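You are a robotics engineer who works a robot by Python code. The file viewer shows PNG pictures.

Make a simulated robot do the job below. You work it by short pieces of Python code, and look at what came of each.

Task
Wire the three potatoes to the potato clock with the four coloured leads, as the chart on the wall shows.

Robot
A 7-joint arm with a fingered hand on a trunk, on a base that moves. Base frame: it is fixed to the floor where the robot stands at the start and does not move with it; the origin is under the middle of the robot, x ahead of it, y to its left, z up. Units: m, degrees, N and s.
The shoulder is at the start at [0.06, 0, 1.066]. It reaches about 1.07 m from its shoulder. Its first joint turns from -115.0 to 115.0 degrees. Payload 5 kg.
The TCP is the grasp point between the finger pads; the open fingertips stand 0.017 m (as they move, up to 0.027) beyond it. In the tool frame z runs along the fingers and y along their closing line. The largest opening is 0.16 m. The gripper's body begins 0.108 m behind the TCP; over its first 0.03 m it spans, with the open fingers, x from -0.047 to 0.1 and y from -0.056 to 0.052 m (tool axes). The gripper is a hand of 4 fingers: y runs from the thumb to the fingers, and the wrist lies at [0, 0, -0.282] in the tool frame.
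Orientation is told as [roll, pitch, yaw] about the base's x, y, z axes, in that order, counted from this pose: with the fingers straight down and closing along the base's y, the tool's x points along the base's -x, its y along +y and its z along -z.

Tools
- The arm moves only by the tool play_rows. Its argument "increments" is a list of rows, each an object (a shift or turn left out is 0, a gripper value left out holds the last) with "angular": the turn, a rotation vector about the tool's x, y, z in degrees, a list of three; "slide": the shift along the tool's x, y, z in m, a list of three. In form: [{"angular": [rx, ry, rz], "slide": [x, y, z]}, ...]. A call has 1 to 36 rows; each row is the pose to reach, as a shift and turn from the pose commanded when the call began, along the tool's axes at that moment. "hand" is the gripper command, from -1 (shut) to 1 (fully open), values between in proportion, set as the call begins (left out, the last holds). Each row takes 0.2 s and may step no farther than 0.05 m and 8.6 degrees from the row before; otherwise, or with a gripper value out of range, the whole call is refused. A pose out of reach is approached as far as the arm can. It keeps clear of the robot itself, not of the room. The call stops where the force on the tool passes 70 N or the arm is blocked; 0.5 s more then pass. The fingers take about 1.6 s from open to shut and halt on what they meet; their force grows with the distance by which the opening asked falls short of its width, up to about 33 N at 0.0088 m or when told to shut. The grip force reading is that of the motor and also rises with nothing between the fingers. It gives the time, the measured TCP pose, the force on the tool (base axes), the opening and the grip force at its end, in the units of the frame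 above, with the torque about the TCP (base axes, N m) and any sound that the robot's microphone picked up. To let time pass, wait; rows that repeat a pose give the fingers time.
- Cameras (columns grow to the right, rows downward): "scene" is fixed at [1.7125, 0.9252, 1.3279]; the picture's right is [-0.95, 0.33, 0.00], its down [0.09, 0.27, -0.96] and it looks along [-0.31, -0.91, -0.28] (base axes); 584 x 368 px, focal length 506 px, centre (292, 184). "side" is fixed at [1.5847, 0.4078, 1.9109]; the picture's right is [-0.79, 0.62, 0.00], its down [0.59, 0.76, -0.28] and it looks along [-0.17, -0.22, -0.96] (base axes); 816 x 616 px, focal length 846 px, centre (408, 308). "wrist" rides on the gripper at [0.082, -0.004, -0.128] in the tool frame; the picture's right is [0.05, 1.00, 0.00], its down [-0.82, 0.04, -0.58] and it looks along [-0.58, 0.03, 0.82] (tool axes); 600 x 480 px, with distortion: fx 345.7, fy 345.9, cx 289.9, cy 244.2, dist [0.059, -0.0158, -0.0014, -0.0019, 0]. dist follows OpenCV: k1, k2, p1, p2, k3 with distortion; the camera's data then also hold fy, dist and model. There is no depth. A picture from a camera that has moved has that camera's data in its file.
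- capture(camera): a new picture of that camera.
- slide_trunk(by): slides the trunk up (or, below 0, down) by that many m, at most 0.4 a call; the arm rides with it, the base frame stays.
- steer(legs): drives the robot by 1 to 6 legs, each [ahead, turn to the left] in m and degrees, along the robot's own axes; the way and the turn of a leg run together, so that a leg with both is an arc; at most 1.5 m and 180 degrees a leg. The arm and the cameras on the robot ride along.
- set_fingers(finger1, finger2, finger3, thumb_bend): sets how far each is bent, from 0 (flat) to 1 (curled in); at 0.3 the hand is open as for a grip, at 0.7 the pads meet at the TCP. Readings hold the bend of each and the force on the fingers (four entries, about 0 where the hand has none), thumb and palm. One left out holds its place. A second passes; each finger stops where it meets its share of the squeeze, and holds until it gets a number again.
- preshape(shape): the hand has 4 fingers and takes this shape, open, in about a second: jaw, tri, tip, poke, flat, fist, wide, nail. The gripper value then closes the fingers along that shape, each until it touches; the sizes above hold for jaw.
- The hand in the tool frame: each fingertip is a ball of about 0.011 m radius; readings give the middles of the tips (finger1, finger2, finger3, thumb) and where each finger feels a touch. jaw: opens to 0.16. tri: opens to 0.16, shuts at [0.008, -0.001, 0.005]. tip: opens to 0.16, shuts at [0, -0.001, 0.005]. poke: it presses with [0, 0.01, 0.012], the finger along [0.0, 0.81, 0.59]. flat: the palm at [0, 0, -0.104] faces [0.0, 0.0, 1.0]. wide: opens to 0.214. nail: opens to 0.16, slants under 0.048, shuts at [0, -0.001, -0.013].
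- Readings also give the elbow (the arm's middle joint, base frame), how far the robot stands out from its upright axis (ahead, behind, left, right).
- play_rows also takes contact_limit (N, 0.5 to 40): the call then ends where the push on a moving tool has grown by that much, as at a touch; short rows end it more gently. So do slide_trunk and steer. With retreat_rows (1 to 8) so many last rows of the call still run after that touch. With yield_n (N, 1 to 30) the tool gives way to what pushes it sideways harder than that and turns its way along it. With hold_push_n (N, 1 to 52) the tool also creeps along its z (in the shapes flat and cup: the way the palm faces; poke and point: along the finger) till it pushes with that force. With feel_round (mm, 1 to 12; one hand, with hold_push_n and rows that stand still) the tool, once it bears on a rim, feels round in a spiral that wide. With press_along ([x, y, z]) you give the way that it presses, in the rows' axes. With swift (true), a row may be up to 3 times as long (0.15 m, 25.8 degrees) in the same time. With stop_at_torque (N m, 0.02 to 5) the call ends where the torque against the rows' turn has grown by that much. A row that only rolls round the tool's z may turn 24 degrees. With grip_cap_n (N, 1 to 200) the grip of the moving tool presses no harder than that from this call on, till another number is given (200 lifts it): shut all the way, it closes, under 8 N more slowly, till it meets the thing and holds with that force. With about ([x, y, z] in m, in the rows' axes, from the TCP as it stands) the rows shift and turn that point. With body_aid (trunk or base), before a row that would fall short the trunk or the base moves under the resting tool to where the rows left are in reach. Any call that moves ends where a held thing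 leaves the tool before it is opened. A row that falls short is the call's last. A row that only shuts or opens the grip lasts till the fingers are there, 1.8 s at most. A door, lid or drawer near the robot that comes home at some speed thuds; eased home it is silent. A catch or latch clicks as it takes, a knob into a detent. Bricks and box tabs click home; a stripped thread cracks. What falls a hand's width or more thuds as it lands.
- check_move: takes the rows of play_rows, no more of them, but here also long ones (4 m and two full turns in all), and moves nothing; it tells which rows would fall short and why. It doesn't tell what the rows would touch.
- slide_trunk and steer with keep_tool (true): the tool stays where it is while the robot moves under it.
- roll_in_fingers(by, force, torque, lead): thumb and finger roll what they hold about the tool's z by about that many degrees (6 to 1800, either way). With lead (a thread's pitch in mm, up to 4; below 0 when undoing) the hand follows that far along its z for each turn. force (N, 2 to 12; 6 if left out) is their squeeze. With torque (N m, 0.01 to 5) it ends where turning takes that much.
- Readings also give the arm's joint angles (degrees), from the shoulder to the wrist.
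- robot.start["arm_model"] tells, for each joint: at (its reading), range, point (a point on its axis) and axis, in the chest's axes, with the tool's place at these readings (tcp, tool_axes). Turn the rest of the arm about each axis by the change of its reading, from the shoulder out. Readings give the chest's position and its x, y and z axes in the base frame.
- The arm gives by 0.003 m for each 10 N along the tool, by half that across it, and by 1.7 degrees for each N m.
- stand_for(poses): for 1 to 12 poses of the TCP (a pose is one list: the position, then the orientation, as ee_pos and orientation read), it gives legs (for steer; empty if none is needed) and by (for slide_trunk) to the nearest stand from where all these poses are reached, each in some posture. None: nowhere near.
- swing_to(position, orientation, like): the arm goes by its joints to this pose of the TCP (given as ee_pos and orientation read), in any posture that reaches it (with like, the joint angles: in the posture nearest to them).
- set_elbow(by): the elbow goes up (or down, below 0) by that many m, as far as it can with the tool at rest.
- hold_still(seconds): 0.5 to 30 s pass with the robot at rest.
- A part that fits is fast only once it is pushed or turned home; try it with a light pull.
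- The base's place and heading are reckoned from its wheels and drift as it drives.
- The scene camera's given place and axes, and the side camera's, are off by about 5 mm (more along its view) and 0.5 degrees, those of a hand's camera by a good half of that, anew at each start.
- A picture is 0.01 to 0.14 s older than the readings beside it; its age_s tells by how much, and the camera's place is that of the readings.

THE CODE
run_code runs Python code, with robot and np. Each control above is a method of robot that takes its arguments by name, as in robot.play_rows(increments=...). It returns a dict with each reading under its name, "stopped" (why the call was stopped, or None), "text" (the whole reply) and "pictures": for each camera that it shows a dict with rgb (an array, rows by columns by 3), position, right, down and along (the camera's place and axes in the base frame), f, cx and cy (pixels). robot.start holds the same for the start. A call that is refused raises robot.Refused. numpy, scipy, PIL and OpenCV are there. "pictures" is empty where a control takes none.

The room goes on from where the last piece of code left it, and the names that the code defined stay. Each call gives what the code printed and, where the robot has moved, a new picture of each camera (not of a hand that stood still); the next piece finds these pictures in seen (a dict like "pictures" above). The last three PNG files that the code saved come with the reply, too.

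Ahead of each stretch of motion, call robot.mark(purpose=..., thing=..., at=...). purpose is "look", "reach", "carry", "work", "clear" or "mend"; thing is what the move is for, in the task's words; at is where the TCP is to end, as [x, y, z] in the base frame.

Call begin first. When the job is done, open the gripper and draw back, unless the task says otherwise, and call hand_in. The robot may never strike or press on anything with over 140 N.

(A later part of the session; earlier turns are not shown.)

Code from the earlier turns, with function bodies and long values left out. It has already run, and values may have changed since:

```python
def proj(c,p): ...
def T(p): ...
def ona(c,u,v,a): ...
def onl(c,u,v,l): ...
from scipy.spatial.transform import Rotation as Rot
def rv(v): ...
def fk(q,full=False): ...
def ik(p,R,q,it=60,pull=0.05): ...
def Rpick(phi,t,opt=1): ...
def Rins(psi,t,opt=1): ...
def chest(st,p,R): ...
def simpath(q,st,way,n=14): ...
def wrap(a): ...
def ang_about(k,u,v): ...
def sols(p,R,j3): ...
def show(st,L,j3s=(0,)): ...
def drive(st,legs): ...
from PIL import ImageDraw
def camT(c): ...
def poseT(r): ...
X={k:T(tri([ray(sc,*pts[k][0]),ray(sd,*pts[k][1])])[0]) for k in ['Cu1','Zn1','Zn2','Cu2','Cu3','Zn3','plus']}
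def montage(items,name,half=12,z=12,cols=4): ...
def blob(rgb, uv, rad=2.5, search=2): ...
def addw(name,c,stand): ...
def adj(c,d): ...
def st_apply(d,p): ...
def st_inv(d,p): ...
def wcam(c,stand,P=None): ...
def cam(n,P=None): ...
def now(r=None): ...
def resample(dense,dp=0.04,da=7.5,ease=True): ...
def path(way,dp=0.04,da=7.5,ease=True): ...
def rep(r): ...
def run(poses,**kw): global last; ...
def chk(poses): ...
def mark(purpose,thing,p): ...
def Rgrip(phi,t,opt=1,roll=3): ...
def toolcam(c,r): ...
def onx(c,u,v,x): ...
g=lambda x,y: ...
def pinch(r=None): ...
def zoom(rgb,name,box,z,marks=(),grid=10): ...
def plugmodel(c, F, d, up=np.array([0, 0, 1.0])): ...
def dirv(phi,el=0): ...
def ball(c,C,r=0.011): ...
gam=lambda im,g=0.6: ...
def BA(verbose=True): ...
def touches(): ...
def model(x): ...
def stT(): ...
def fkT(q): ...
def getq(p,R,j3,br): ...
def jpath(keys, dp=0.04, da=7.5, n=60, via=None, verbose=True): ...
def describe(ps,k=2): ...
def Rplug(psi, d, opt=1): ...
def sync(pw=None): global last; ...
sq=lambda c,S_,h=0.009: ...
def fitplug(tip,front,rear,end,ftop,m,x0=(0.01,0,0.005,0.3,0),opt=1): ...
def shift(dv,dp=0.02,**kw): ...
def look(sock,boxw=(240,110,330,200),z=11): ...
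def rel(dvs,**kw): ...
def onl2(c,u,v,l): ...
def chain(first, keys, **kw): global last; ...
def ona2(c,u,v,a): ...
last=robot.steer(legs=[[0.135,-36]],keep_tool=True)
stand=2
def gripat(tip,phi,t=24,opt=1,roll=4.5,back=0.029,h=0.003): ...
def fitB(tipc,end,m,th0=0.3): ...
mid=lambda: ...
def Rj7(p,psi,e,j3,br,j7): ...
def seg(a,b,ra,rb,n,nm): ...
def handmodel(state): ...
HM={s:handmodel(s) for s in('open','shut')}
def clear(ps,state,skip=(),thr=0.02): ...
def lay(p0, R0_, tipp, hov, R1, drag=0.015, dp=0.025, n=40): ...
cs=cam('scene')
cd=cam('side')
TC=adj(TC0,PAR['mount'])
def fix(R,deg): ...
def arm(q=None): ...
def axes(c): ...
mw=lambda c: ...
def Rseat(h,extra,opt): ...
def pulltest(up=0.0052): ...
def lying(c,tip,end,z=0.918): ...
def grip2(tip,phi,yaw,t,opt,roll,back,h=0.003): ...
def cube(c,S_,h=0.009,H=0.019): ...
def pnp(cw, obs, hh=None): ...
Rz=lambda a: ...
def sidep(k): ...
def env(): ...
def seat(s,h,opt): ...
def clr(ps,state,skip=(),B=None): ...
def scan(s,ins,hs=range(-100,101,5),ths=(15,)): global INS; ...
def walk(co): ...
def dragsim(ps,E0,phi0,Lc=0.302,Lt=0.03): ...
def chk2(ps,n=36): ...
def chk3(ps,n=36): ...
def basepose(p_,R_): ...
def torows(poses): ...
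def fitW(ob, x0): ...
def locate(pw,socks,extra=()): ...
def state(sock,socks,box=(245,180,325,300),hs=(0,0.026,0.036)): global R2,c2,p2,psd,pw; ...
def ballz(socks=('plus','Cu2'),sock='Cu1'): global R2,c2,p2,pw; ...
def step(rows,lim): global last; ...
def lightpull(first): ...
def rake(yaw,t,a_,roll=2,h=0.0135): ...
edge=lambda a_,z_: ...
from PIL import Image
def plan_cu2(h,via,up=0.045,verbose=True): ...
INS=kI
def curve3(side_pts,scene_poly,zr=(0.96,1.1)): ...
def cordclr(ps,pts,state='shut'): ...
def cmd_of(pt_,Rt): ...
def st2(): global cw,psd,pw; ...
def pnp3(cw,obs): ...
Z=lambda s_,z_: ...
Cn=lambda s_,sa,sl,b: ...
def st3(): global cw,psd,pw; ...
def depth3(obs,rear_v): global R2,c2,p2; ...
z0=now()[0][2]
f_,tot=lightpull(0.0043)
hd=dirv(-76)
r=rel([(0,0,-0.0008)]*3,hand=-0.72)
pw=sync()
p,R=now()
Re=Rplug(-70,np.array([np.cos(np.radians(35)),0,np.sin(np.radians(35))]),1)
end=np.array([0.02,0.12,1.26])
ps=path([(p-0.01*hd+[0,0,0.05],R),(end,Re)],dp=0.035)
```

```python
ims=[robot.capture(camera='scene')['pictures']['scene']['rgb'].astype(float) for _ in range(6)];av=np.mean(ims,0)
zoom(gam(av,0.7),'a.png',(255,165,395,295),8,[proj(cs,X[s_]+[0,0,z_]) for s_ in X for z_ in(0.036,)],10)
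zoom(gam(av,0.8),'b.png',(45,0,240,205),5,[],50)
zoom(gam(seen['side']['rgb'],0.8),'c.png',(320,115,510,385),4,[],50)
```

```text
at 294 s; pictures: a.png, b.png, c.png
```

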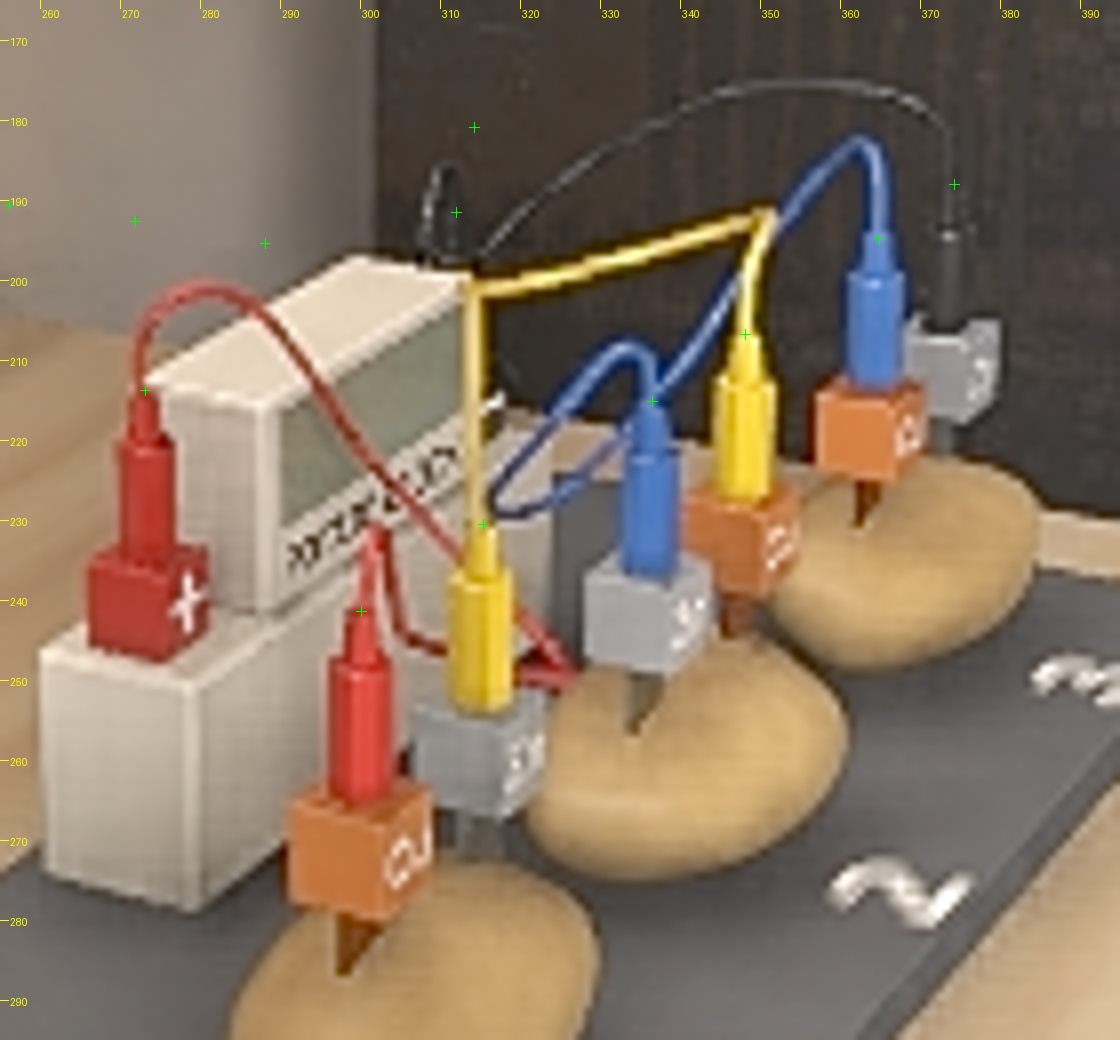

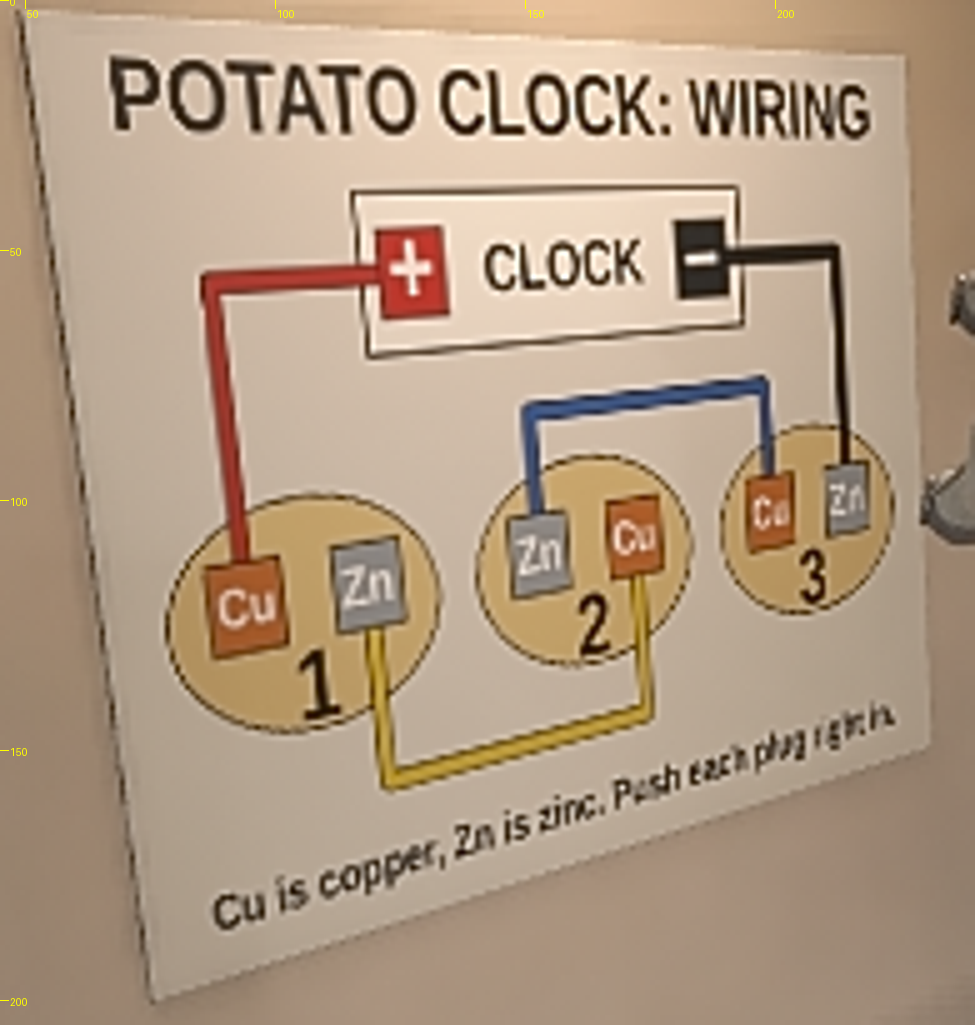

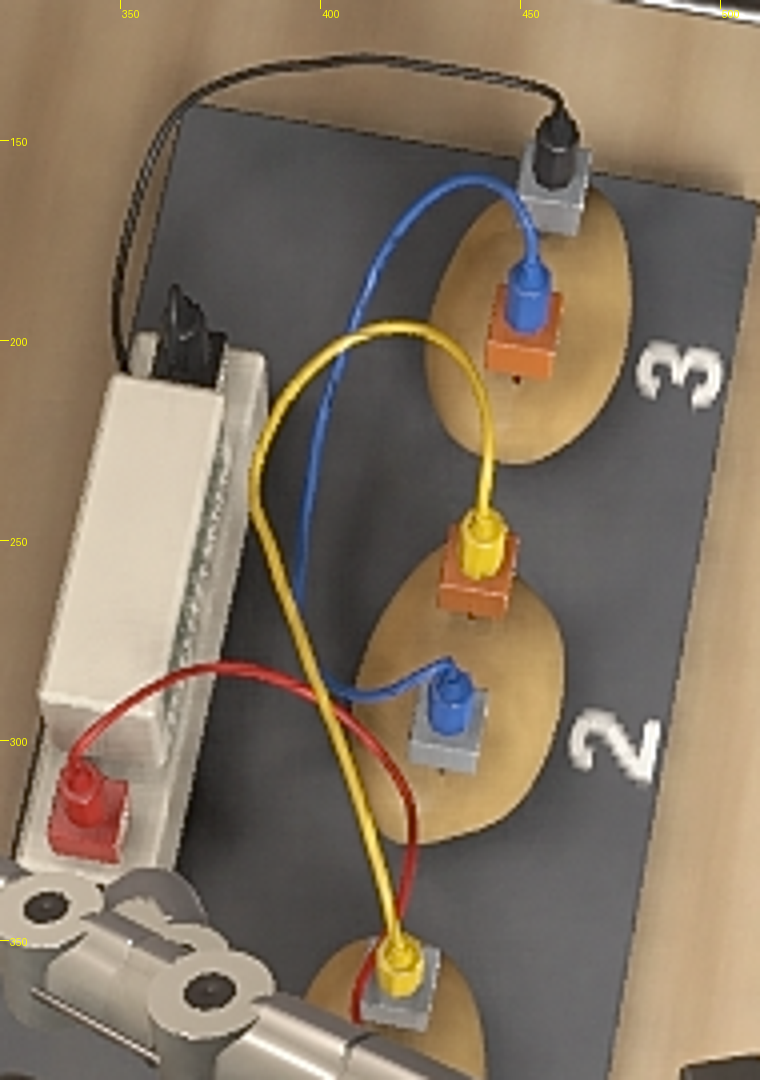

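```python
names=['plus','Cu1','Zn1','Cu2','Zn2','Cu3','Zn3','minus']
M=Image.new('RGB',(8*16*9,40*9*2))
avd=np.mean([robot.capture(camera='side')['pictures']['side']['rgb'].astype(float) for _ in range(4)],0)
for row,(im_,c_) in enumerate(((av,cs),(avd,cd))):
  for i,s_ in enumerate(names):
    u,v=proj(c_,X[s_]+[0,0,0.016]);x0,y0=int(u)-8,int(v)-20
    g=gam(im_,0.45 if s_ in('Zn3','minus') else 0.8)
    t=Image.fromarray(g.astype('uint8')).crop((x0,y0,x0+16,y0+40)).resize((144,360),Image.BICUBIC);d=ImageDraw.Draw(t)
    for z_ in(0,0.026,0.036):
        q=(proj(c_,X[s_]+[0,0,z_])-[x0,y0])*9;d.line([q[0]-62,q[1],q[0]-42,q[1]],fill=(0,255,0));d.line([q[0]+42,q[1],q[0]+62,q[1]],fill=(0,255,0))
    d.text((3,3),s_,fill=(255,255,0));M.paste(t,(i*144,row*360))
M.save('a.png')
pw=sync();zoom(gam(pw['rgb'],0.5),'b.png',(230,0,380,90),7,[],20)
```

```text
at 294 s; pictures: a.png, b.png
```

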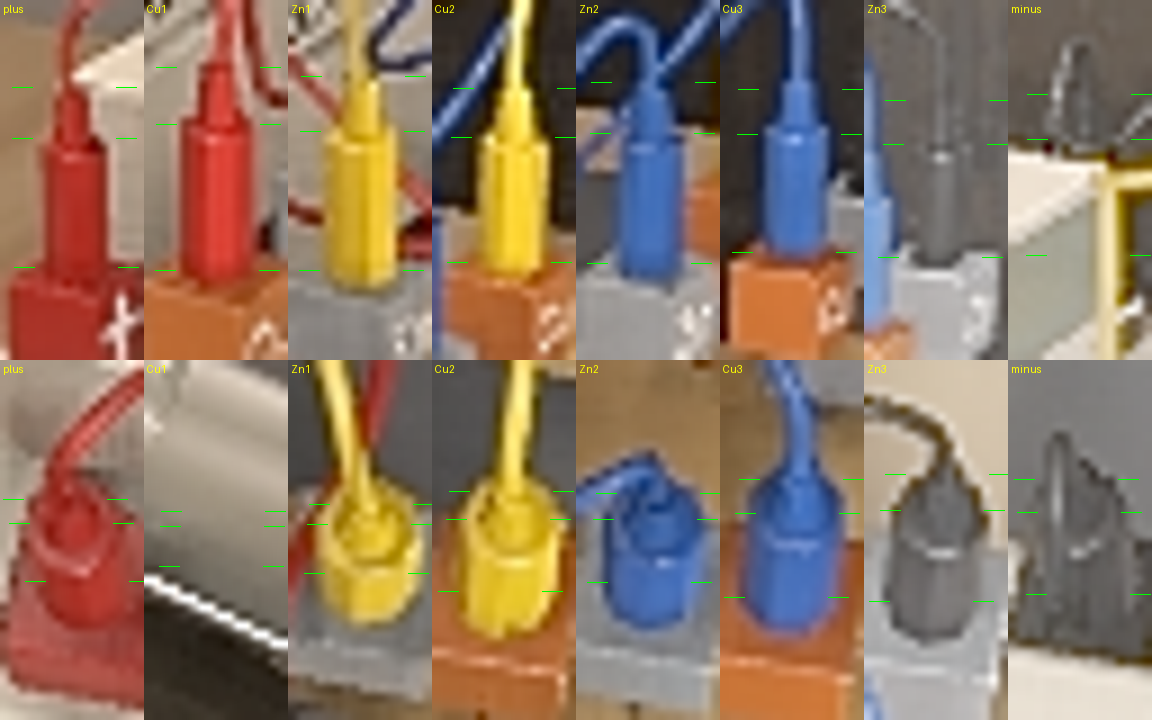

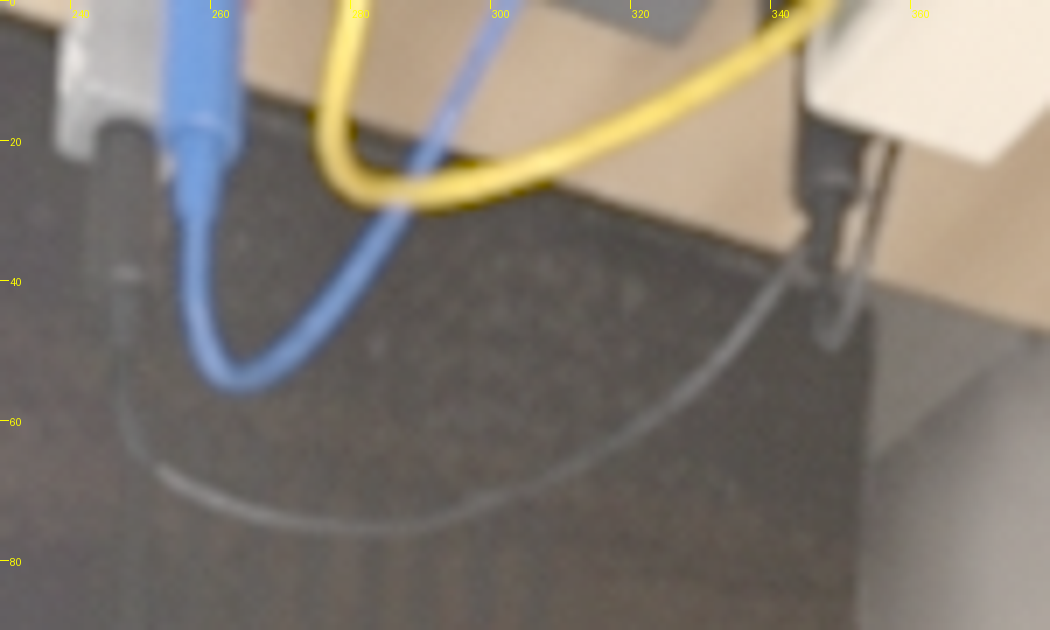

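```python
def prof(im,c_,s_,zs,halfw=1.2):
    from scipy.ndimage import map_coordinates
    o=[]
    for z_ in zs:
        u,v=proj(c_,X[s_]+[0,0,z_]);o.append([np.mean(map_coordinates(im[...,k],[[v-0.5]*3,[u-0.5-halfw,u-0.5,u-0.5+halfw]],order=3)) for k in range(3)])
    return np.array(o)
zs=np.arange(-0.008,0.008,0.0002)
for s_ in names[:7]:
    P_=prof(av,cs,s_,zs,0.8);g=np.linalg.norm(np.gradient(P_,axis=0),axis=1);print(s_,'plug foot edge at %.1f mm'%(zs[g.argmax()]*1000))
Y1=curve3([(441,238),(442,222),(437,206),(428,198.5),(416,196.5),(403,202),(391,215),(385,230),(384,240)],[(348,207),(349,199),(351,193),(349,192),(335,196),(320,200),(314,201)])
B3=curve3([(453,178),(451,168),(445,161.5),(436,160),(425,166),(415,178),(406,198),(399,225)],[(364.5,194),(365,187),(363,182.5),(359,184.5),(352,194),(345,204),(338,214),(330,223),(322,229),(317,228)])
K3=curve3([(459,143),(456,137),(445,133.5),(430,131),(410,129.5),(390,132),(372,138)],[(373.5,188),(372.5,181),(366,177),(356,175.5),(346,176.5),(335,181),(324,188),(316,196)])
```

```text
plus plug foot edge at -4.2 mm
Cu1 plug foot edge at -4.4 mm
Zn1 plug foot edge at -5.0 mm
Cu2 plug foot edge at -5.6 mm
Zn2 plug foot edge at -4.6 mm
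Cu3 plug foot edge at -3.8 mm
Zn3 plug foot edge at -2.8 mm
[ 0.065 -0.034  1.045] 0.1; [ 0.067 -0.048  1.056] 0.2; [ 0.076 -0.069  1.049] 0.0; [ 0.09  -0.089  1.019] 0.2; [ 0.102 -0.08   1.039] 0.3; [ 0.116 -0.073  1.034] 0.2; [ 0.126 -0.055  1.033] 0.3; [ 0.129 -0.035  1.036] 0.1; [ 0.127 -0.022  1.039] 0.1; 
[ 0.065 -0.107  1.046] 0.1; [ 0.069 -0.117  1.049] 0.1; [ 0.077 -0.122  1.054] 0.1; [ 0.088 -0.127  1.044] 0.1; [ 0.1   -0.126  1.025] 0.2; [ 0.11  -0.118  1.005] 0.1; [ 0.117 -0.098  0.989] 0.2; [ 0.119 -0.066  0.981] 0.3; 
[ 0.066 -0.149  1.05 ] 0.1; [ 0.07  -0.156  1.051] 0.1; [ 0.083 -0.154  1.057] 0.2; [ 0.1   -0.154  1.057] 0.2; [ 0.123 -0.155  1.052] 0.1; [ 0.147 -0.153  1.04 ] 0.1; [ 0.168 -0.15   1.024] 0.0;
at 294 s; pictures: none, as the robot has not moved
```

```python
def dens(P,n=4): return np.concatenate([np.linspace(P[i],P[i+1],n,endpoint=False) for i in range(len(P)-1)]+[P[-1:]])
Y1f=Y1.copy();Y1f[3]=[0.088,-0.079,1.045]
CP=np.r_[dens(np.r_[[Z('Cu2',0.036)],Y1f]),dens(B3[1:]),dens(np.r_[[Z('Zn3',0.036)],K3])]
PD=np.array([0,-0.0025,-0.0122])
def deep(s_,h,th,opt,hz=0.018):
    R_=Rins(h,th,opt);return X[s_]+[0,0,hz]-R_@PD,R_
def cmin(ps,pts,state):
    C,rr,nm=HM[state];return min((np.linalg.norm((C@R_.T+p_)[:,None]-pts[None],axis=2)-np.array(rr)[:,None]).min() for p_,R_ in ps)-0.0015
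B_=env()
for opt in(1,-1):
  for th_ in(20,35,50,65):
    o=[]
    for h in range(-90,91,10):
        P_=deep('Cu3',h,th_,opt);back=[(P_[0]-P_[1][:,2]*k_,P_[1]) for k_ in(0,0.015,0.03,0.05,0.08)]
        a_=clr(back,'open',('Cu3',),B_);b_=clr([P_],'shut',('Cu3',),B_);c_=cmin(back,CP,'open')
        if min(a_[0],b_[0])>0.001:o.append('%d:%.0f/%.0f/c%.0f'%(h,a_[0]*1000,b_[0]*1000,c_*1000))
    print('A' if opt>0 else 'B',th_,' '.join(o))
```

```text
A 20 
A 35 80:2/2/c-9
A 50 50:4/11/c-5 60:7/19/c-9 70:11/26/c-13 80:15/28/c-11 90:20/31/c-12
A 65 40:6/7/c-8 50:11/15/c-11 60:15/22/c-14 70:18/26/c-11 80:23/29/c-13 90:27/31/c-9
B 20 
B 35 -90:4/4/c-12 -80:3/8/c-14 -70:9/13/c-12 -60:10/9/c-4 -50:3/3/c-10 80:2/2/c-7
B 50 -90:8/14/c-5 -80:11/14/c-8 -70:11/16/c-11 -60:18/23/c-7 -50:17/17/c-6 -40:9/9/c-10 50:5/13/c-6 60:9/21/c-7 70:12/15/c-11
B 65 -90:14/19/c2 -80:14/19/c-3 -70:15/19/c-9 -60:18/22/c-11 -50:19/21/c-6 -40:16/14/c-8 -30:8/8/c-13 30:2/1/c-9 40:8/9/c-7 50:12/16/c-10 60:16/24/c-12 70:21/15/c-9
at 294 s; pictures: none, as the robot has not moved
```

```python
Y2=curve3([(387,252),(394,272),(403,297),(411,322),(417,342)],[(351,192),(335,196),(320,200),(314,201),(314,215),(315,230)])
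CP=np.r_[dens(np.r_[[Z('Cu2',0.036)],Y1f,Y2]),dens(B3[1:]),dens(np.r_[[Z('Zn3',0.036)],K3,[[0.185,-0.12,1.0]]]),dens(np.array([Z('minus',0.036),(0.165,-0.08,1.052),(0.18,-0.07,1.04)]))]
for opt in(1,):
  for th_ in(45,55,65,75,85):
    o=[]
    for h in range(-140,-69,5):
        P_=deep('Cu3',h,th_,opt);back=[(P_[0]+[0,0,k_],P_[1]) for k_ in(0,0.015,0.03,0.05,0.08)]
        a_=clr(back,'open',('Cu3',),B_);b_=clr([P_],'shut',('Cu3',),B_);c_=cmin(back,CP,'open')
        if min(a_[0],b_[0])>0.001:o.append('%d:%.0f/%.0f/c%.0f'%(h,a_[0]*1000,b_[0]*1000,c_*1000))
    print('A' if opt>0 else 'B',th_,' '.join(o))
show(stT(),[('A-110 60',deep('Cu3',-110,60,1)),('A-115 70',deep('Cu3',-115,70,1)),('B-90 65',deep('Cu3',-90,65,-1)),('A80 60',deep('Cu3',80,60,1))],(-30,0))
print(X)
```

```text
[ 0.122 -0.013  1.026] 0.0; [0.109 0.013 1.039] 0.1; [0.093 0.044 1.057] 0.0; [0.079 0.071 1.06 ] 0.1; [0.069 0.09  1.057] 0.0; 
A 45 
A 55 -140:11/11/c-11 -135:11/11/c-10 -130:11/11/c-11 -125:10/10/c-10 -120:5/6/c-10
A 65 -140:16/14/c-9 -135:18/18/c-12 -130:19/21/c-11 -125:21/18/c-10 -120:15/14/c-7 -115:10/9/c-8 -110:3/5/c-7
A 75 -140:15/14/c-12 -135:18/17/c-10 -130:20/20/c-11 -125:21/24/c-9 -120:23/21/c-7 -115:18/16/c-8 -110:12/10/c-7 -105:4/3/c-5
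A 85 -140:15/13/c-11 -135:18/17/c-11 -130:20/20/c-11 -125:21/23/c-9 -120:23/25/c-7 -115:25/18/c-8 -110:19/11/c-8 -105:12/6/c-5
(np.float64(-0.4231858323794309), np.float64(0.10856797374344793), np.float64(1.2631343362184), np.float64(-17.396835524443183))
 A-110 60  [-34, 37, -30, 115, -31, 46, 15] [173, -46, -142] | [-9, 33, 0, 115, -57, 55, 31] [152, -55, -120]
 A-115 70  [-29, 35, -30, 115, -17, 44, 3] [-174, -44, -154] | [-4, 31, 0, 115, -43, 49, 22] [163, -49, -132]
 B-90 65   [-33, 31, -30, 124, -30, 30, -178] [165, -30, 17] | [-6, 27, 0, 124, -59, 39, -159] [141, -39, 41]
 A80 60    [-2, 41, -30, 108, 28, 78, 93] [-108, -78, -44] | [22, 37, 0, 108, 14, 65, 110] [-130, -65, -35]
{'Cu1': array([0.0645, 0.1423, 1.0003]), 'Zn1': array([0.0646, 0.0941, 1.0003]), 'Zn2': array([0.0646, 0.0171, 1.0003]), 'Cu2': array([ 0.0647, -0.0309,  1.0002]), 'Cu3': array([ 0.0645, -0.1078,  1.0001]), 'Zn3': array([ 0.0645, -0.156 ,  1.0002]), 'plus': array([0.1598, 0.0631, 1.0005]), 'minus': array([ 0.1596, -0.0768,  1.0006]), 'boardFL': array([0.0001, 0.1817, 0.9242]), 'boardBL': array([0.1884, 0.1821, 0.9237]), 'boardFR': array([ 0.0003, -0.1968,  0.9233]), 'tabFR': array([-0.0563, -0.2665,  0.9108]), 'clkTopFL': array([0.1431, 0.0416, 1.0292]), 'clkTopBL': array([0.1747, 0.0425, 1.0294]), 'clkTopFR': array([ 0.1441, -0.0556,  1.0293]), 'tBL': array([0.4144, 0.3309, 0.911 ]), 'tBR': array([ 0.4146, -0.2644,  0.9107]), 'tFL': array([-0.0571,  0.3305,  0.9105]), 'bRtip': array([-0.032 , -0.2452,  0.9176]), 'kLtip': array([0.2133, 0.2972, 0.9181]), 'kLend': array([0.2172, 0.2473, 0.9176]), 'bL2': array([-0.0275,  0.21  ,  0.9176])}
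at 294 s; pictures: none, as the robot has not moved
```

```python
pw=sync();cw=wcam(camT(pw),stand)
avw=np.mean([robot.capture(camera='wrist')['pictures']['wrist']['rgb'].astype(float) for _ in range(8)],0)
def ov(c_):
    o=[]
    for s_ in('Cu3','Zn3','minus'):
        o+=plugmodel(c_,X[s_],np.array([0,0,-1.]),np.array([0,1.,0]))[:2]+[proj(c_,Z(s_,0.036))]
        o.append(np.array([proj(c_,X[s_]+[sa*0.0092,sl*0.0092,0]) for sa,sl in((1,1),(1,-1),(-1,-1),(-1,1),(1,1))]))
    return o+[proj(c_,X['clkTopFR']),proj(c_,X['boardFR']*[0,1,1]+[0.1884,0,0])]
zoom(gam(avw,0.5),'a.png',(232,0,282,55),18,[],5)
zoom(gam(avw,0.5),'b.png',(315,0,380,55),18,[],5)
zoom(gam(avw,0.5),'c.png',(230,0,380,60),7,ov(cw),10)
```

```text
at 294 s; pictures: a.png, b.png, c.png
```

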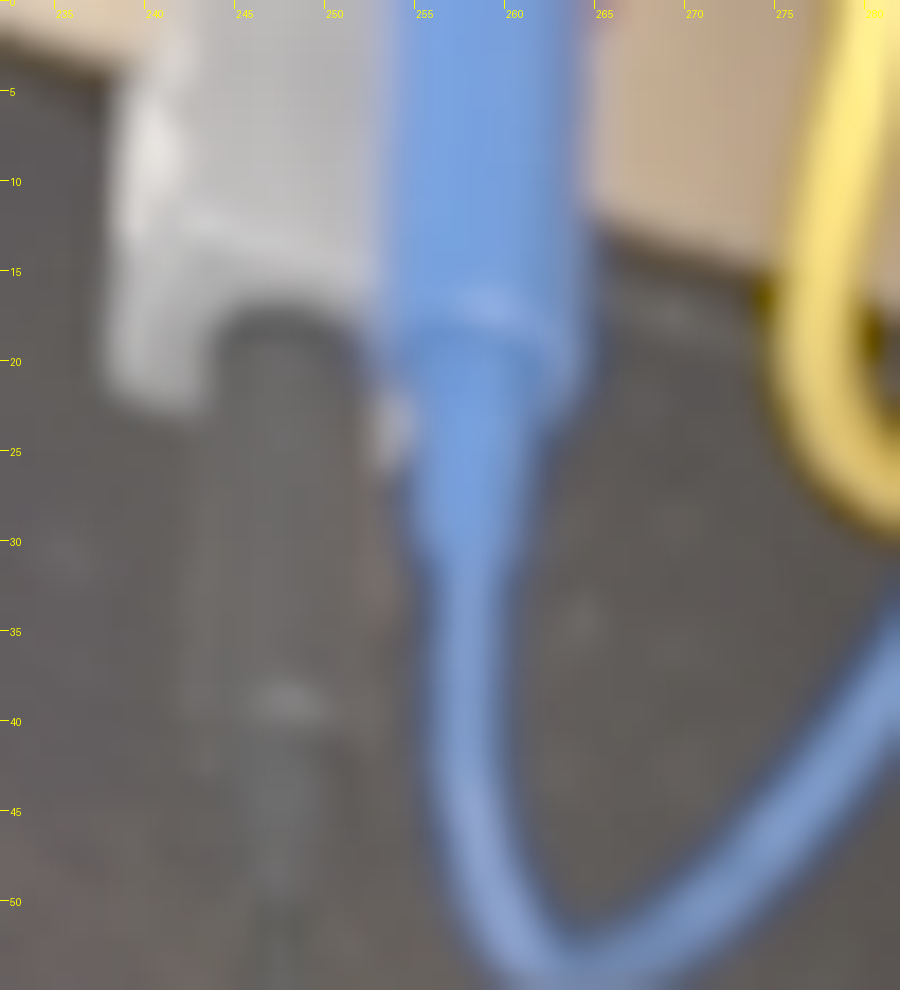

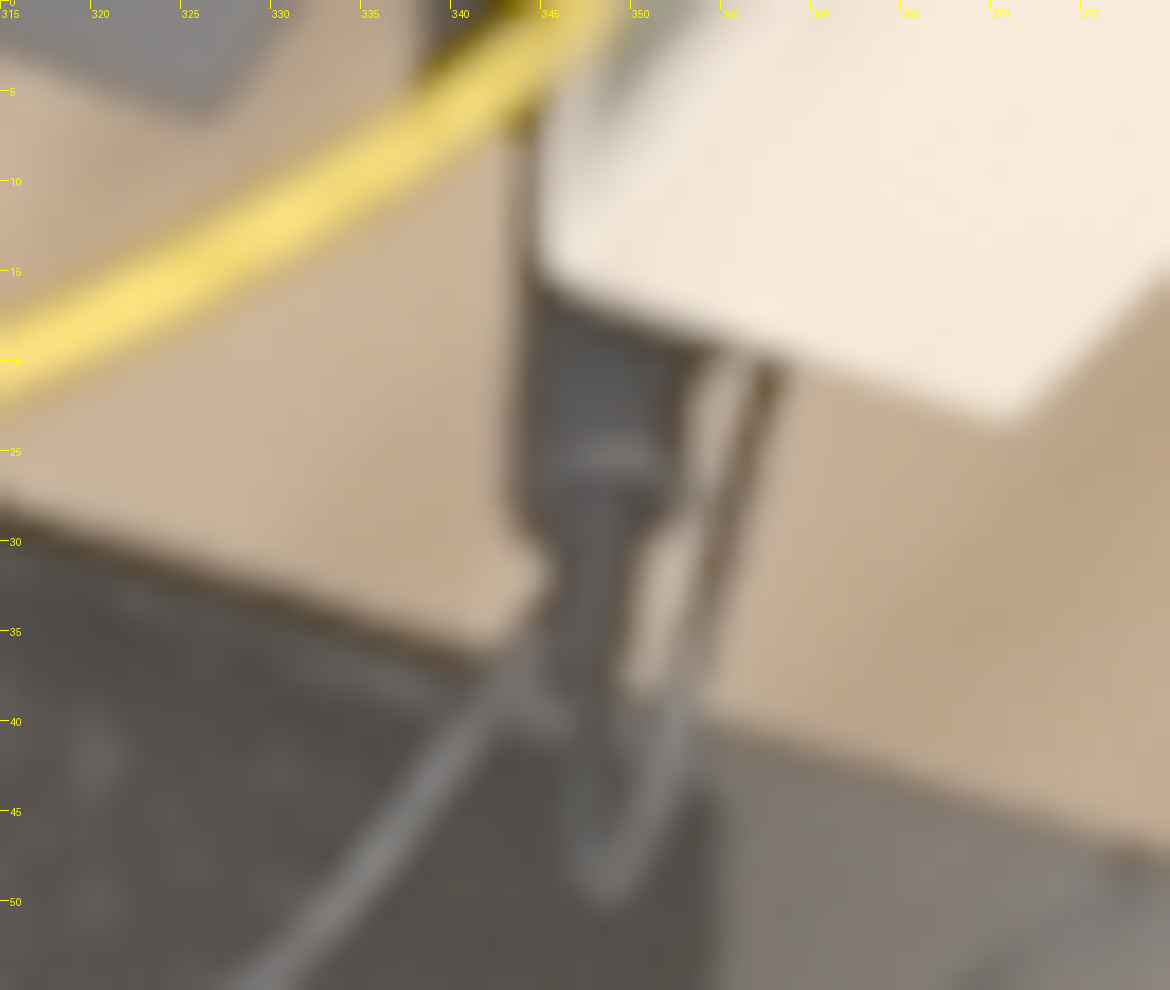

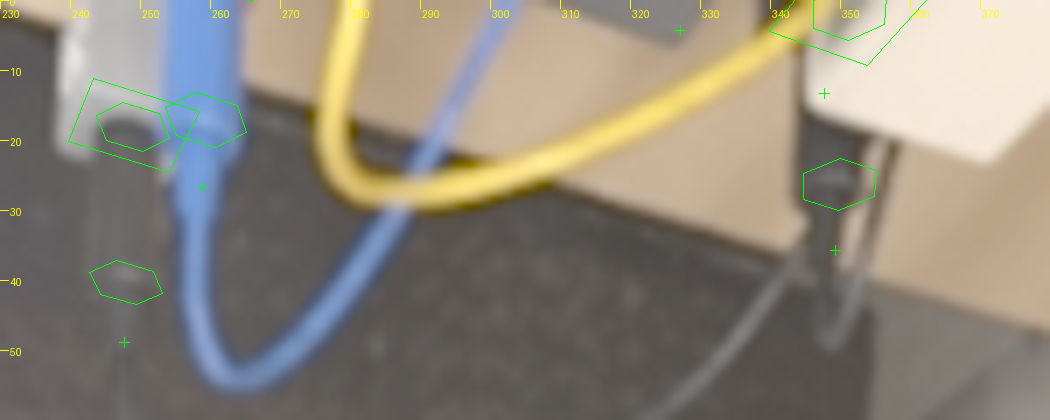

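```python
for h_,t_ in((-60,50),(-55,50),(-65,55),(-60,42)):
    P_=deep('Cu3',h_,t_,-1,0.0195);back=[(P_[0]+[0,0,k_],P_[1]) for k_ in(-0.003,0.015,0.03,0.05)]
    print(h_,t_,end=' ');clear(back,'open',skip=('Cu3plug',),thr=0.025);clear(back[:1],'shut',skip=('Cu3plug',),thr=0.025)
    print('  blue',cmin(back,dens(B3[1:]),'open'),'yellow',cmin(back,dens(Y1f),'open'),'black',cmin(back,dens(K3),'open'))
Pd=deep('Cu3',-60,50,-1,0.0195);pre=(Pd[0]-0.012*dirv(-60)+[0,0,0.045],Pd[1])
show(stT(),[('deep',Pd)],(-45,-30,-15))
ps=jpath([(pre[0]+[0,0,0.04],Pd[1],-30,1)],via=[(0,0.55,(0.05,-0.02,1.21))]);ps=resample([now()]+ps+[pre])
clear(ps,'open',thr=0.06);cordclr(ps,CP,'open');describe(ps,3)
```

```text
-60 50 clearance mm: {'Cu3': '8 thumb@0', 'display': '18 thumb@0', 'Cu2plug': '21 thumb@0', 'Zn3plug': '22 f2@0', 'Zn3': '22 f2@0'}
clearance mm: {'Cu3': '5 f2@0', 'Cu2plug': '19 thumb@0', 'display': '22 thumb@0', 'Zn3plug': '24 f2@0', 'Zn3': '25 f2@0'}
  blue 0.012272979418015051 yellow -0.012130700448562515 black 0.023931051904893485
-55 50 clearance mm: {'Cu3': '8 thumb@0', 'Cu2plug': '17 thumb@0', 'Zn3plug': '20 f2@0', 'Zn3': '20 f2@0', 'display': '22 thumb@0'}
clearance mm: {'Cu3': '5 f2@0', 'Cu2plug': '16 thumb@0', 'Zn3plug': '22 f2@0', 'Zn3': '23 f2@0'}
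  blue 0.012471426850361405 yellow -0.01268150914145611 black 0.02179949388682507
-65 55 clearance mm: {'Cu3': '9 thumb@0', 'display': '14 thumb@0', 'minusplug': '22 thumb@0', 'Zn3': '24 f2@0', 'Zn3plug': '24 f2@0'}
clearance mm: {'Cu3': '5 f2@0', 'display': '18 thumb@0'}
  blue 0.011148639474070408 yellow -0.00990129166997271 black 0.026091830803439266
-60 42 clearance mm: {'Cu3': '8 thumb@0', 'Cu2plug': '13 thumb@0', 'display': '18 thumb@0', 'Zn3plug': '22 f2@0', 'Zn3': '22 f2@0'}
clearance mm: {'Cu3': '5 f2@0', 'Cu2plug': '11 thumb@0', 'display': '23 thumb@0', 'Zn3plug': '24 f2@0', 'Zn3': '25 f2@0'}
  blue 0.012338612217658909 yellow -0.012274384916901297 black 0.023859713237981823
(np.float64(-0.4231858323794309), np.float64(0.10856797374344793), np.float64(1.2631343362184), np.float64(-17.396835524443183))
 deep      [-51, 35, -45, 139, -131, 14, -88] [56, -14, 99] | [-37, 29, -30, 139, -121, 23, -107] [71, -23, 84] | [-23, 26, -15, 139, -119, 31, -116] [77, -31, 79]
miss 0.000 qmin [ -89.   -9.  -34.  126.  -90.   29. -148.] qmax [-39.  13. -30. 142. -78.  93.  13.] end [ -39.   13.  -30.  140.  -90.   29. -148.]
clearance mm: {'Cu3plug': '21 thumb@28', 'Cu2plug': '40 thumb@28', 'Zn3plug': '41 f2@28', 'display': '49 thumb@28', 'minusplug': '52 thumb@28', 'Cu3': '55 thumb@28'}
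203i 195i 184i 172i 160i 146i 133i 120i 108i 100i 95i 91i 81i 76i 77i 83i 93i 105i 103i 101f 96f 90f 85f 80f 70t 58t 47t 21t 10t
[0.021 0.118 1.259] z [ 0.28 -0.76 -0.59] x [-0.24  0.54 -0.81] low idle 1.220 cam 1.241
[0.029 0.086 1.255] z [ 0.33 -0.69 -0.65] x [-0.54  0.43 -0.73] low idle 1.197 cam 1.252
[0.036 0.052 1.246] z [ 0.37 -0.64 -0.68] x [-0.78  0.18 -0.59] low idle 1.169 cam 1.260
[0.043 0.021 1.233] z [ 0.39 -0.61 -0.69] x [-0.9  -0.12 -0.41] low idle 1.144 cam 1.266
[ 0.048 -0.007  1.218] z [ 0.41 -0.6  -0.69] x [-0.9  -0.41 -0.17] low idle 1.124 cam 1.275
[ 0.052 -0.033  1.201] z [ 0.41 -0.59 -0.7 ] x [-0.76 -0.64  0.09] low idle 1.109 cam 1.285
[ 0.055 -0.055  1.178] z [ 0.4  -0.58 -0.71] x [-0.52 -0.78  0.35] low idle 1.089 cam 1.289
[ 0.058 -0.075  1.15 ] z [ 0.37 -0.58 -0.72] x [-0.21 -0.81  0.54] low idle 1.076 cam 1.282
[ 0.059 -0.094  1.118] z [ 0.34 -0.57 -0.75] x [ 0.15 -0.75  0.64] low idle 1.069 cam 1.263
[ 0.06  -0.105  1.069] z [ 0.32 -0.56 -0.77] x [ 0.38 -0.66  0.64] low idle 1.038 cam 1.216
at 294 s; pictures: none, as the robot has not moved
```

```python
hB=-63;Pd=deep('Cu3',hB,50,-1,0.0195);pre=(Pd[0]-0.012*dirv(hB)+[0,0,0.042],Pd[1])
ps=jpath([(pre[0]+[0,0,0.04],Pd[1],-30,1)],via=[(0,0.55,(0.06,-0.03,1.2))]);ps=resample([now()]+ps+[pre])
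clear(ps,'open',thr=0.05);cordclr(ps,CP,'open')
if chk2(ps+[Pd,(Pd[0]-[0,0,0.006],Pd[1])]):
    mark('mend','blue lead',Pd[0])
    run(ps,hand=-0.72)
    pw=sync();cw=wcam(camT(pw),stand)
    mk=[proj(cw,Cn(s_,sa,sl,0)) for s_ in('Cu3','Zn3','Cu2') for sa in(1,-1) for sl in(1,-1)]
    zoom(gam(pw['rgb'],0.7),'a.png',(200,150,380,420),4,mk,10)
```

```text
miss 0.000 qmin [ -89.   -1.  -34.  126.  -86.   31. -148.] qmax [-40.  14. -30. 139. -78.  93.  13.] end [ -40.   14.  -30.  139.  -86.   31. -148.]
clearance mm: {'Cu3plug': '19 thumb@27', 'Cu2plug': '40 thumb@27', 'Zn3plug': '41 f2@27', 'display': '46 thumb@27', 'minusplug': '49 thumb@27'}
201i 191i 177i 161i 145i 128i 112i 97i 85i 77i 75i 68i 60i 59i 65i 77i 92i 92i 92f 89f 84f 80f 76f 67t 56t 44t 19t 7t
30 every row is in reach
stop None | p [ 0.0627 -0.1031  1.0518] | F [0.4511 0.6682 1.    ] | w 0.0222 g 0.0 | ff [0.0, 0.0, 0.0, 0.0, 0.0, 0.0] | q [-56.4, 26.9, -47.8, 139.0, -89.5, 17.0, -130.4]
   tips [[0.0308, 0.1243, -0.0139], [0.0004, 0.021, -0.0115], [-0.0303, 0.1251, -0.015], [0.0, -0.024, -0.0143]] {"joints allow a turn about the tool's z of": [360.0, -40.0], 'stops so far': '2, the hardest at 73 N'}
at 300 s; pictures: scene, wrist, side, a.png
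```

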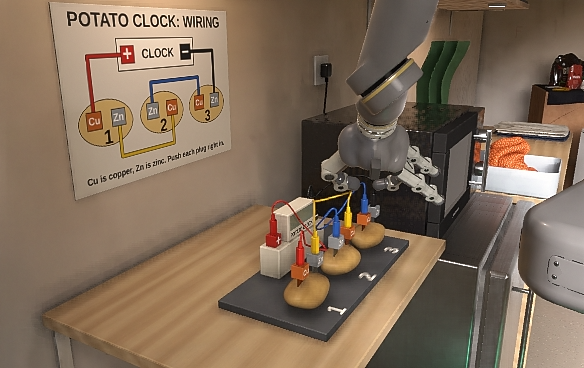

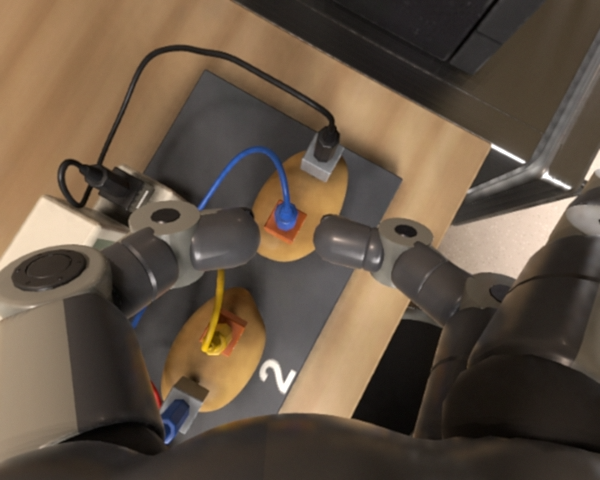

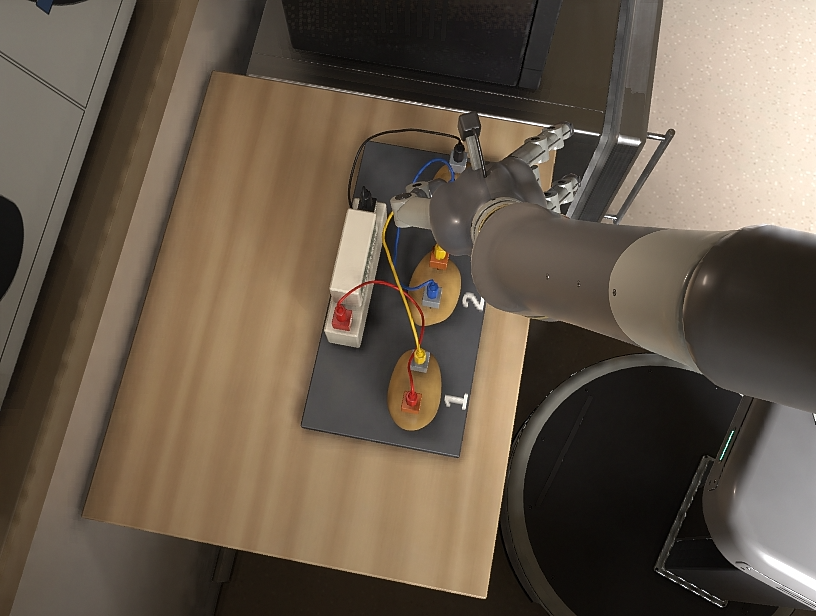

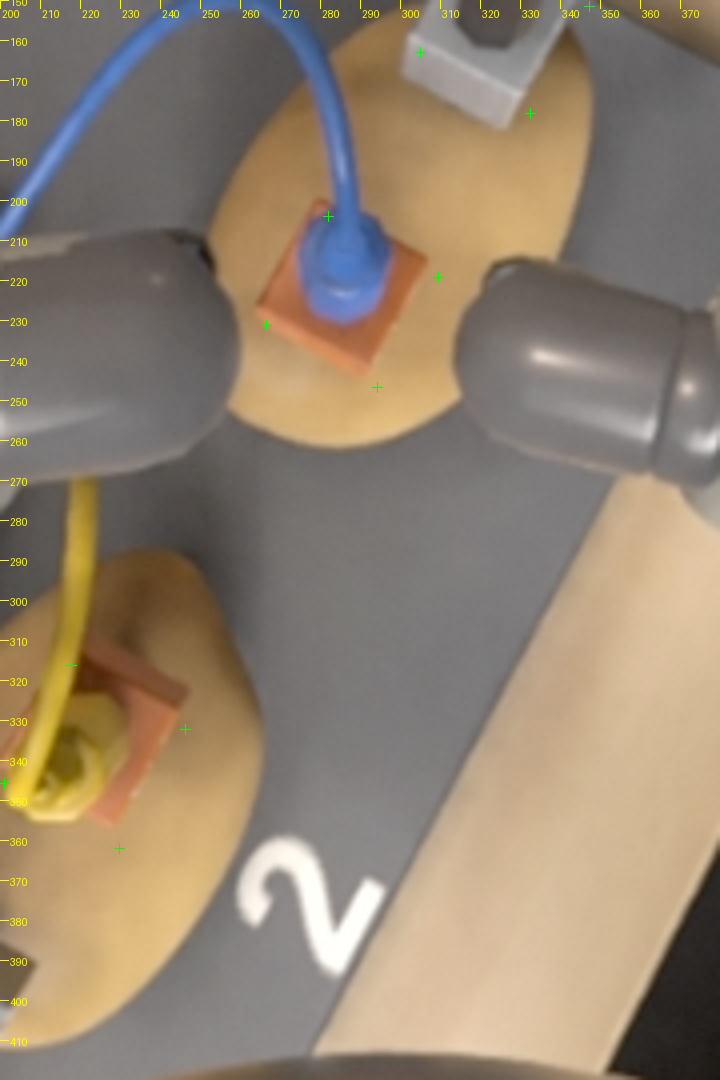

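```python
c2,p2,R2=pnp(cw,[('Cu3',1,-1,0,279.5,199.5),('Cu3',-1,-1,0,307,215),('Cu3',-1,1,0,291.5,242.5),('Cu3',1,1,0,264,227),('Zn3',1,1,0,302,158.5),('Zn3',-1,1,0,330,173.5),('Cu2',-1,-1,0,245,327.5),('Cu2',-1,1,0,228,356.3)])
print(p2-pre[0],np.degrees(Rot.from_matrix(R2@Pd[1].T).as_rotvec()))
tg=cmd_of(X['Cu3']+[0,0,0.0195]-R2@PD,R2);p,R=now();dv=tg[0]-p;print(dv)
r=rel([dv*[0.3,0.3,0.15],dv*[0.6,0.6,0.35],dv*[0.85,0.85,0.55],dv*[1,1,0.75],dv*[1,1,0.9],dv],contact_limit=4)
pw=sync();cw=wcam(camT(pw),stand)
zoom(gam(pw['rgb'],0.7),'a.png',(230,130,360,300),6,[],10)
```

```text
shift mm [-2.335   1.1328  0.8372] turn [ 0.1996  0.0919 -0.2339] cube [ 9.6256 20.    ] res [-0.  -0.   0.1 -0.3  0.4 -0.3  0.1 -0.1  0.3  0.2 -0.3  0.4 -0.5 -0.3
  0.1  0.5]
[-0.0003  0.0044 -0.    ] [ 0.4418 -0.2295 -0.6008]
[ 0.0058 -0.0152 -0.042 ]
stop None | p [ 0.0694 -0.1186  1.0107] | F [-0.2822 -0.019  -0.3   ] | w 0.0222 g 0.0 | ff [0.0, 0.0, 0.0, 0.0, 0.1, 0.0] | q [-47.4, 33.8, -40.5, 137.3, -114.6, 16.3, -103.5]
   tips [[0.0308, 0.1243, -0.0139], [0.0004, 0.021, -0.0115], [-0.0303, 0.1251, -0.015], [0.0, -0.024, -0.0143]] {"joints allow a turn about the tool's z of": [300.0, -130.0], 'stops so far': '2, the hardest at 73 N'}
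at 303 s; pictures: scene, wrist, side, a.png
```

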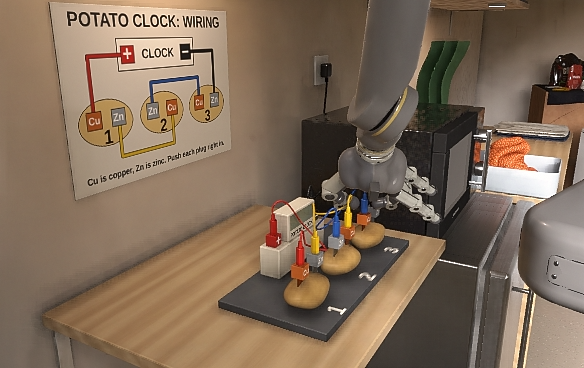

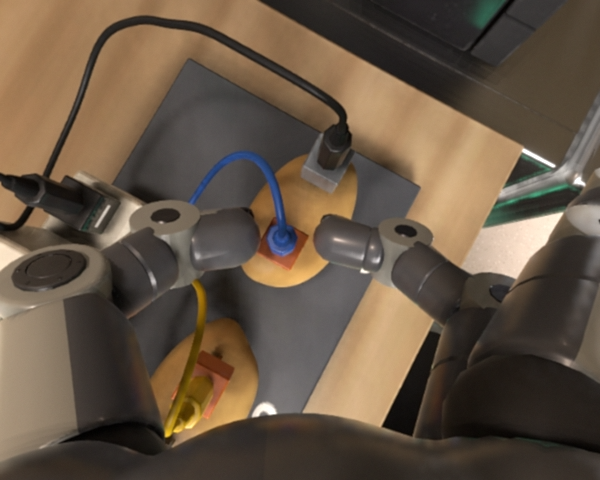

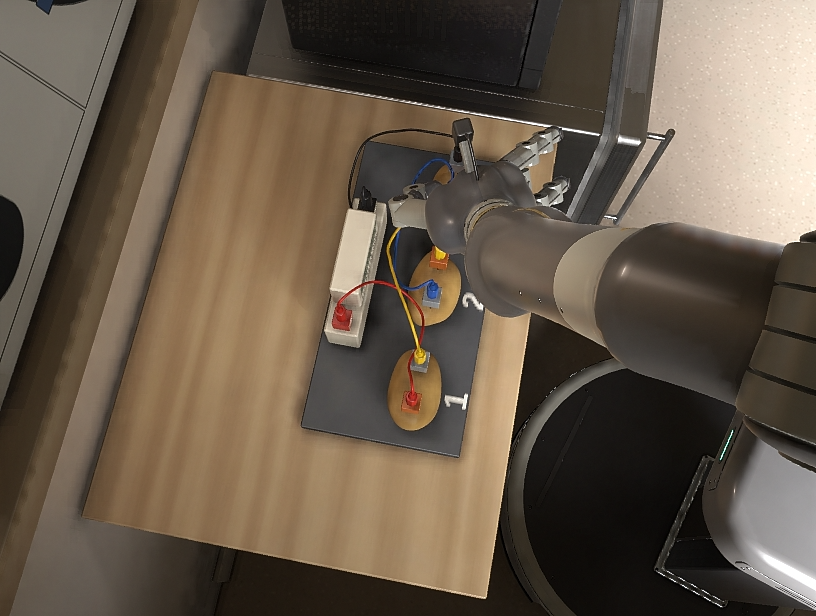

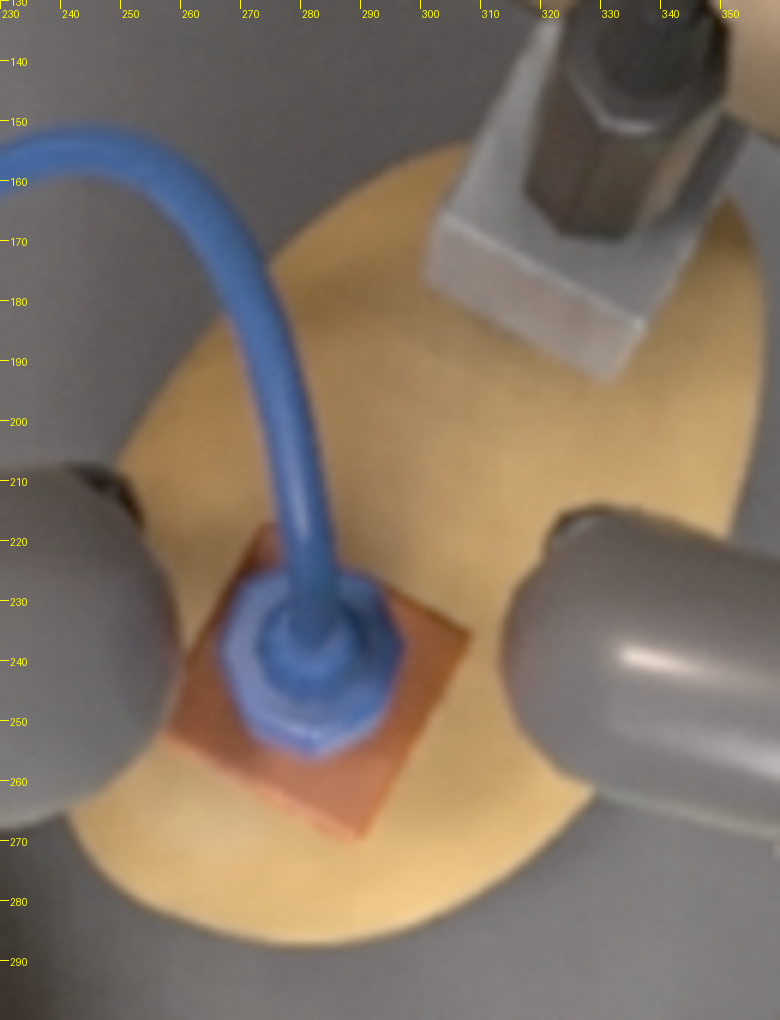

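```python
c2,p2,R2=pnp(cw,[('Cu3',1,-1,0,274,216.5),('Cu3',-1,-1,0,308.7,235.7),('Cu3',-1,1,0,290,270),('Cu3',1,1,0,256.8,252),('Zn3',1,1,0,303.3,165),('Zn3',-1,1,0,337.5,184),('Zn3',-1,-1,0,355,151.3),('Zn3',-1,1,1,331,193.5),('Zn3',1,1,1,300,176.7)])
e=p2+R2@PD-X['Cu3'];print(e,'tool',R2.T@(e*[1,1,0]))
print(proj(c2,Z('Cu3',0.028)),proj(c2,Z('Cu3',0.019)),proj(TC,PD))
psn=robot.capture(camera='scene')['pictures']['scene']
zoom(gam(psn['rgb'],0.7),'a.png',(335,180,395,235),16,[ball(cs,p2+R2@np.array(last['fingertips'][i])) for i in(1,3)],5)
```

```text
shift mm [-3.1918  2.2645  2.6261] turn [-0.0712  0.2144 -0.4422] cube [ 9.4934 20.3277] res [ 0.6  0.6  0.1  0.2  0.   0.1 -1.2 -0.8  0.   0.5 -0.4  0.1  0.3 -0.4
 -0.1 -0.2  0.7 -0. ]
[ 0.0007 -0.0008  0.0199] tool [ 0.0008 -0.0003  0.0007]
[282.9339 238.1694] [282.7099 240.092 ] [282.2401 237.4655]
at 303 s; pictures: a.png
```

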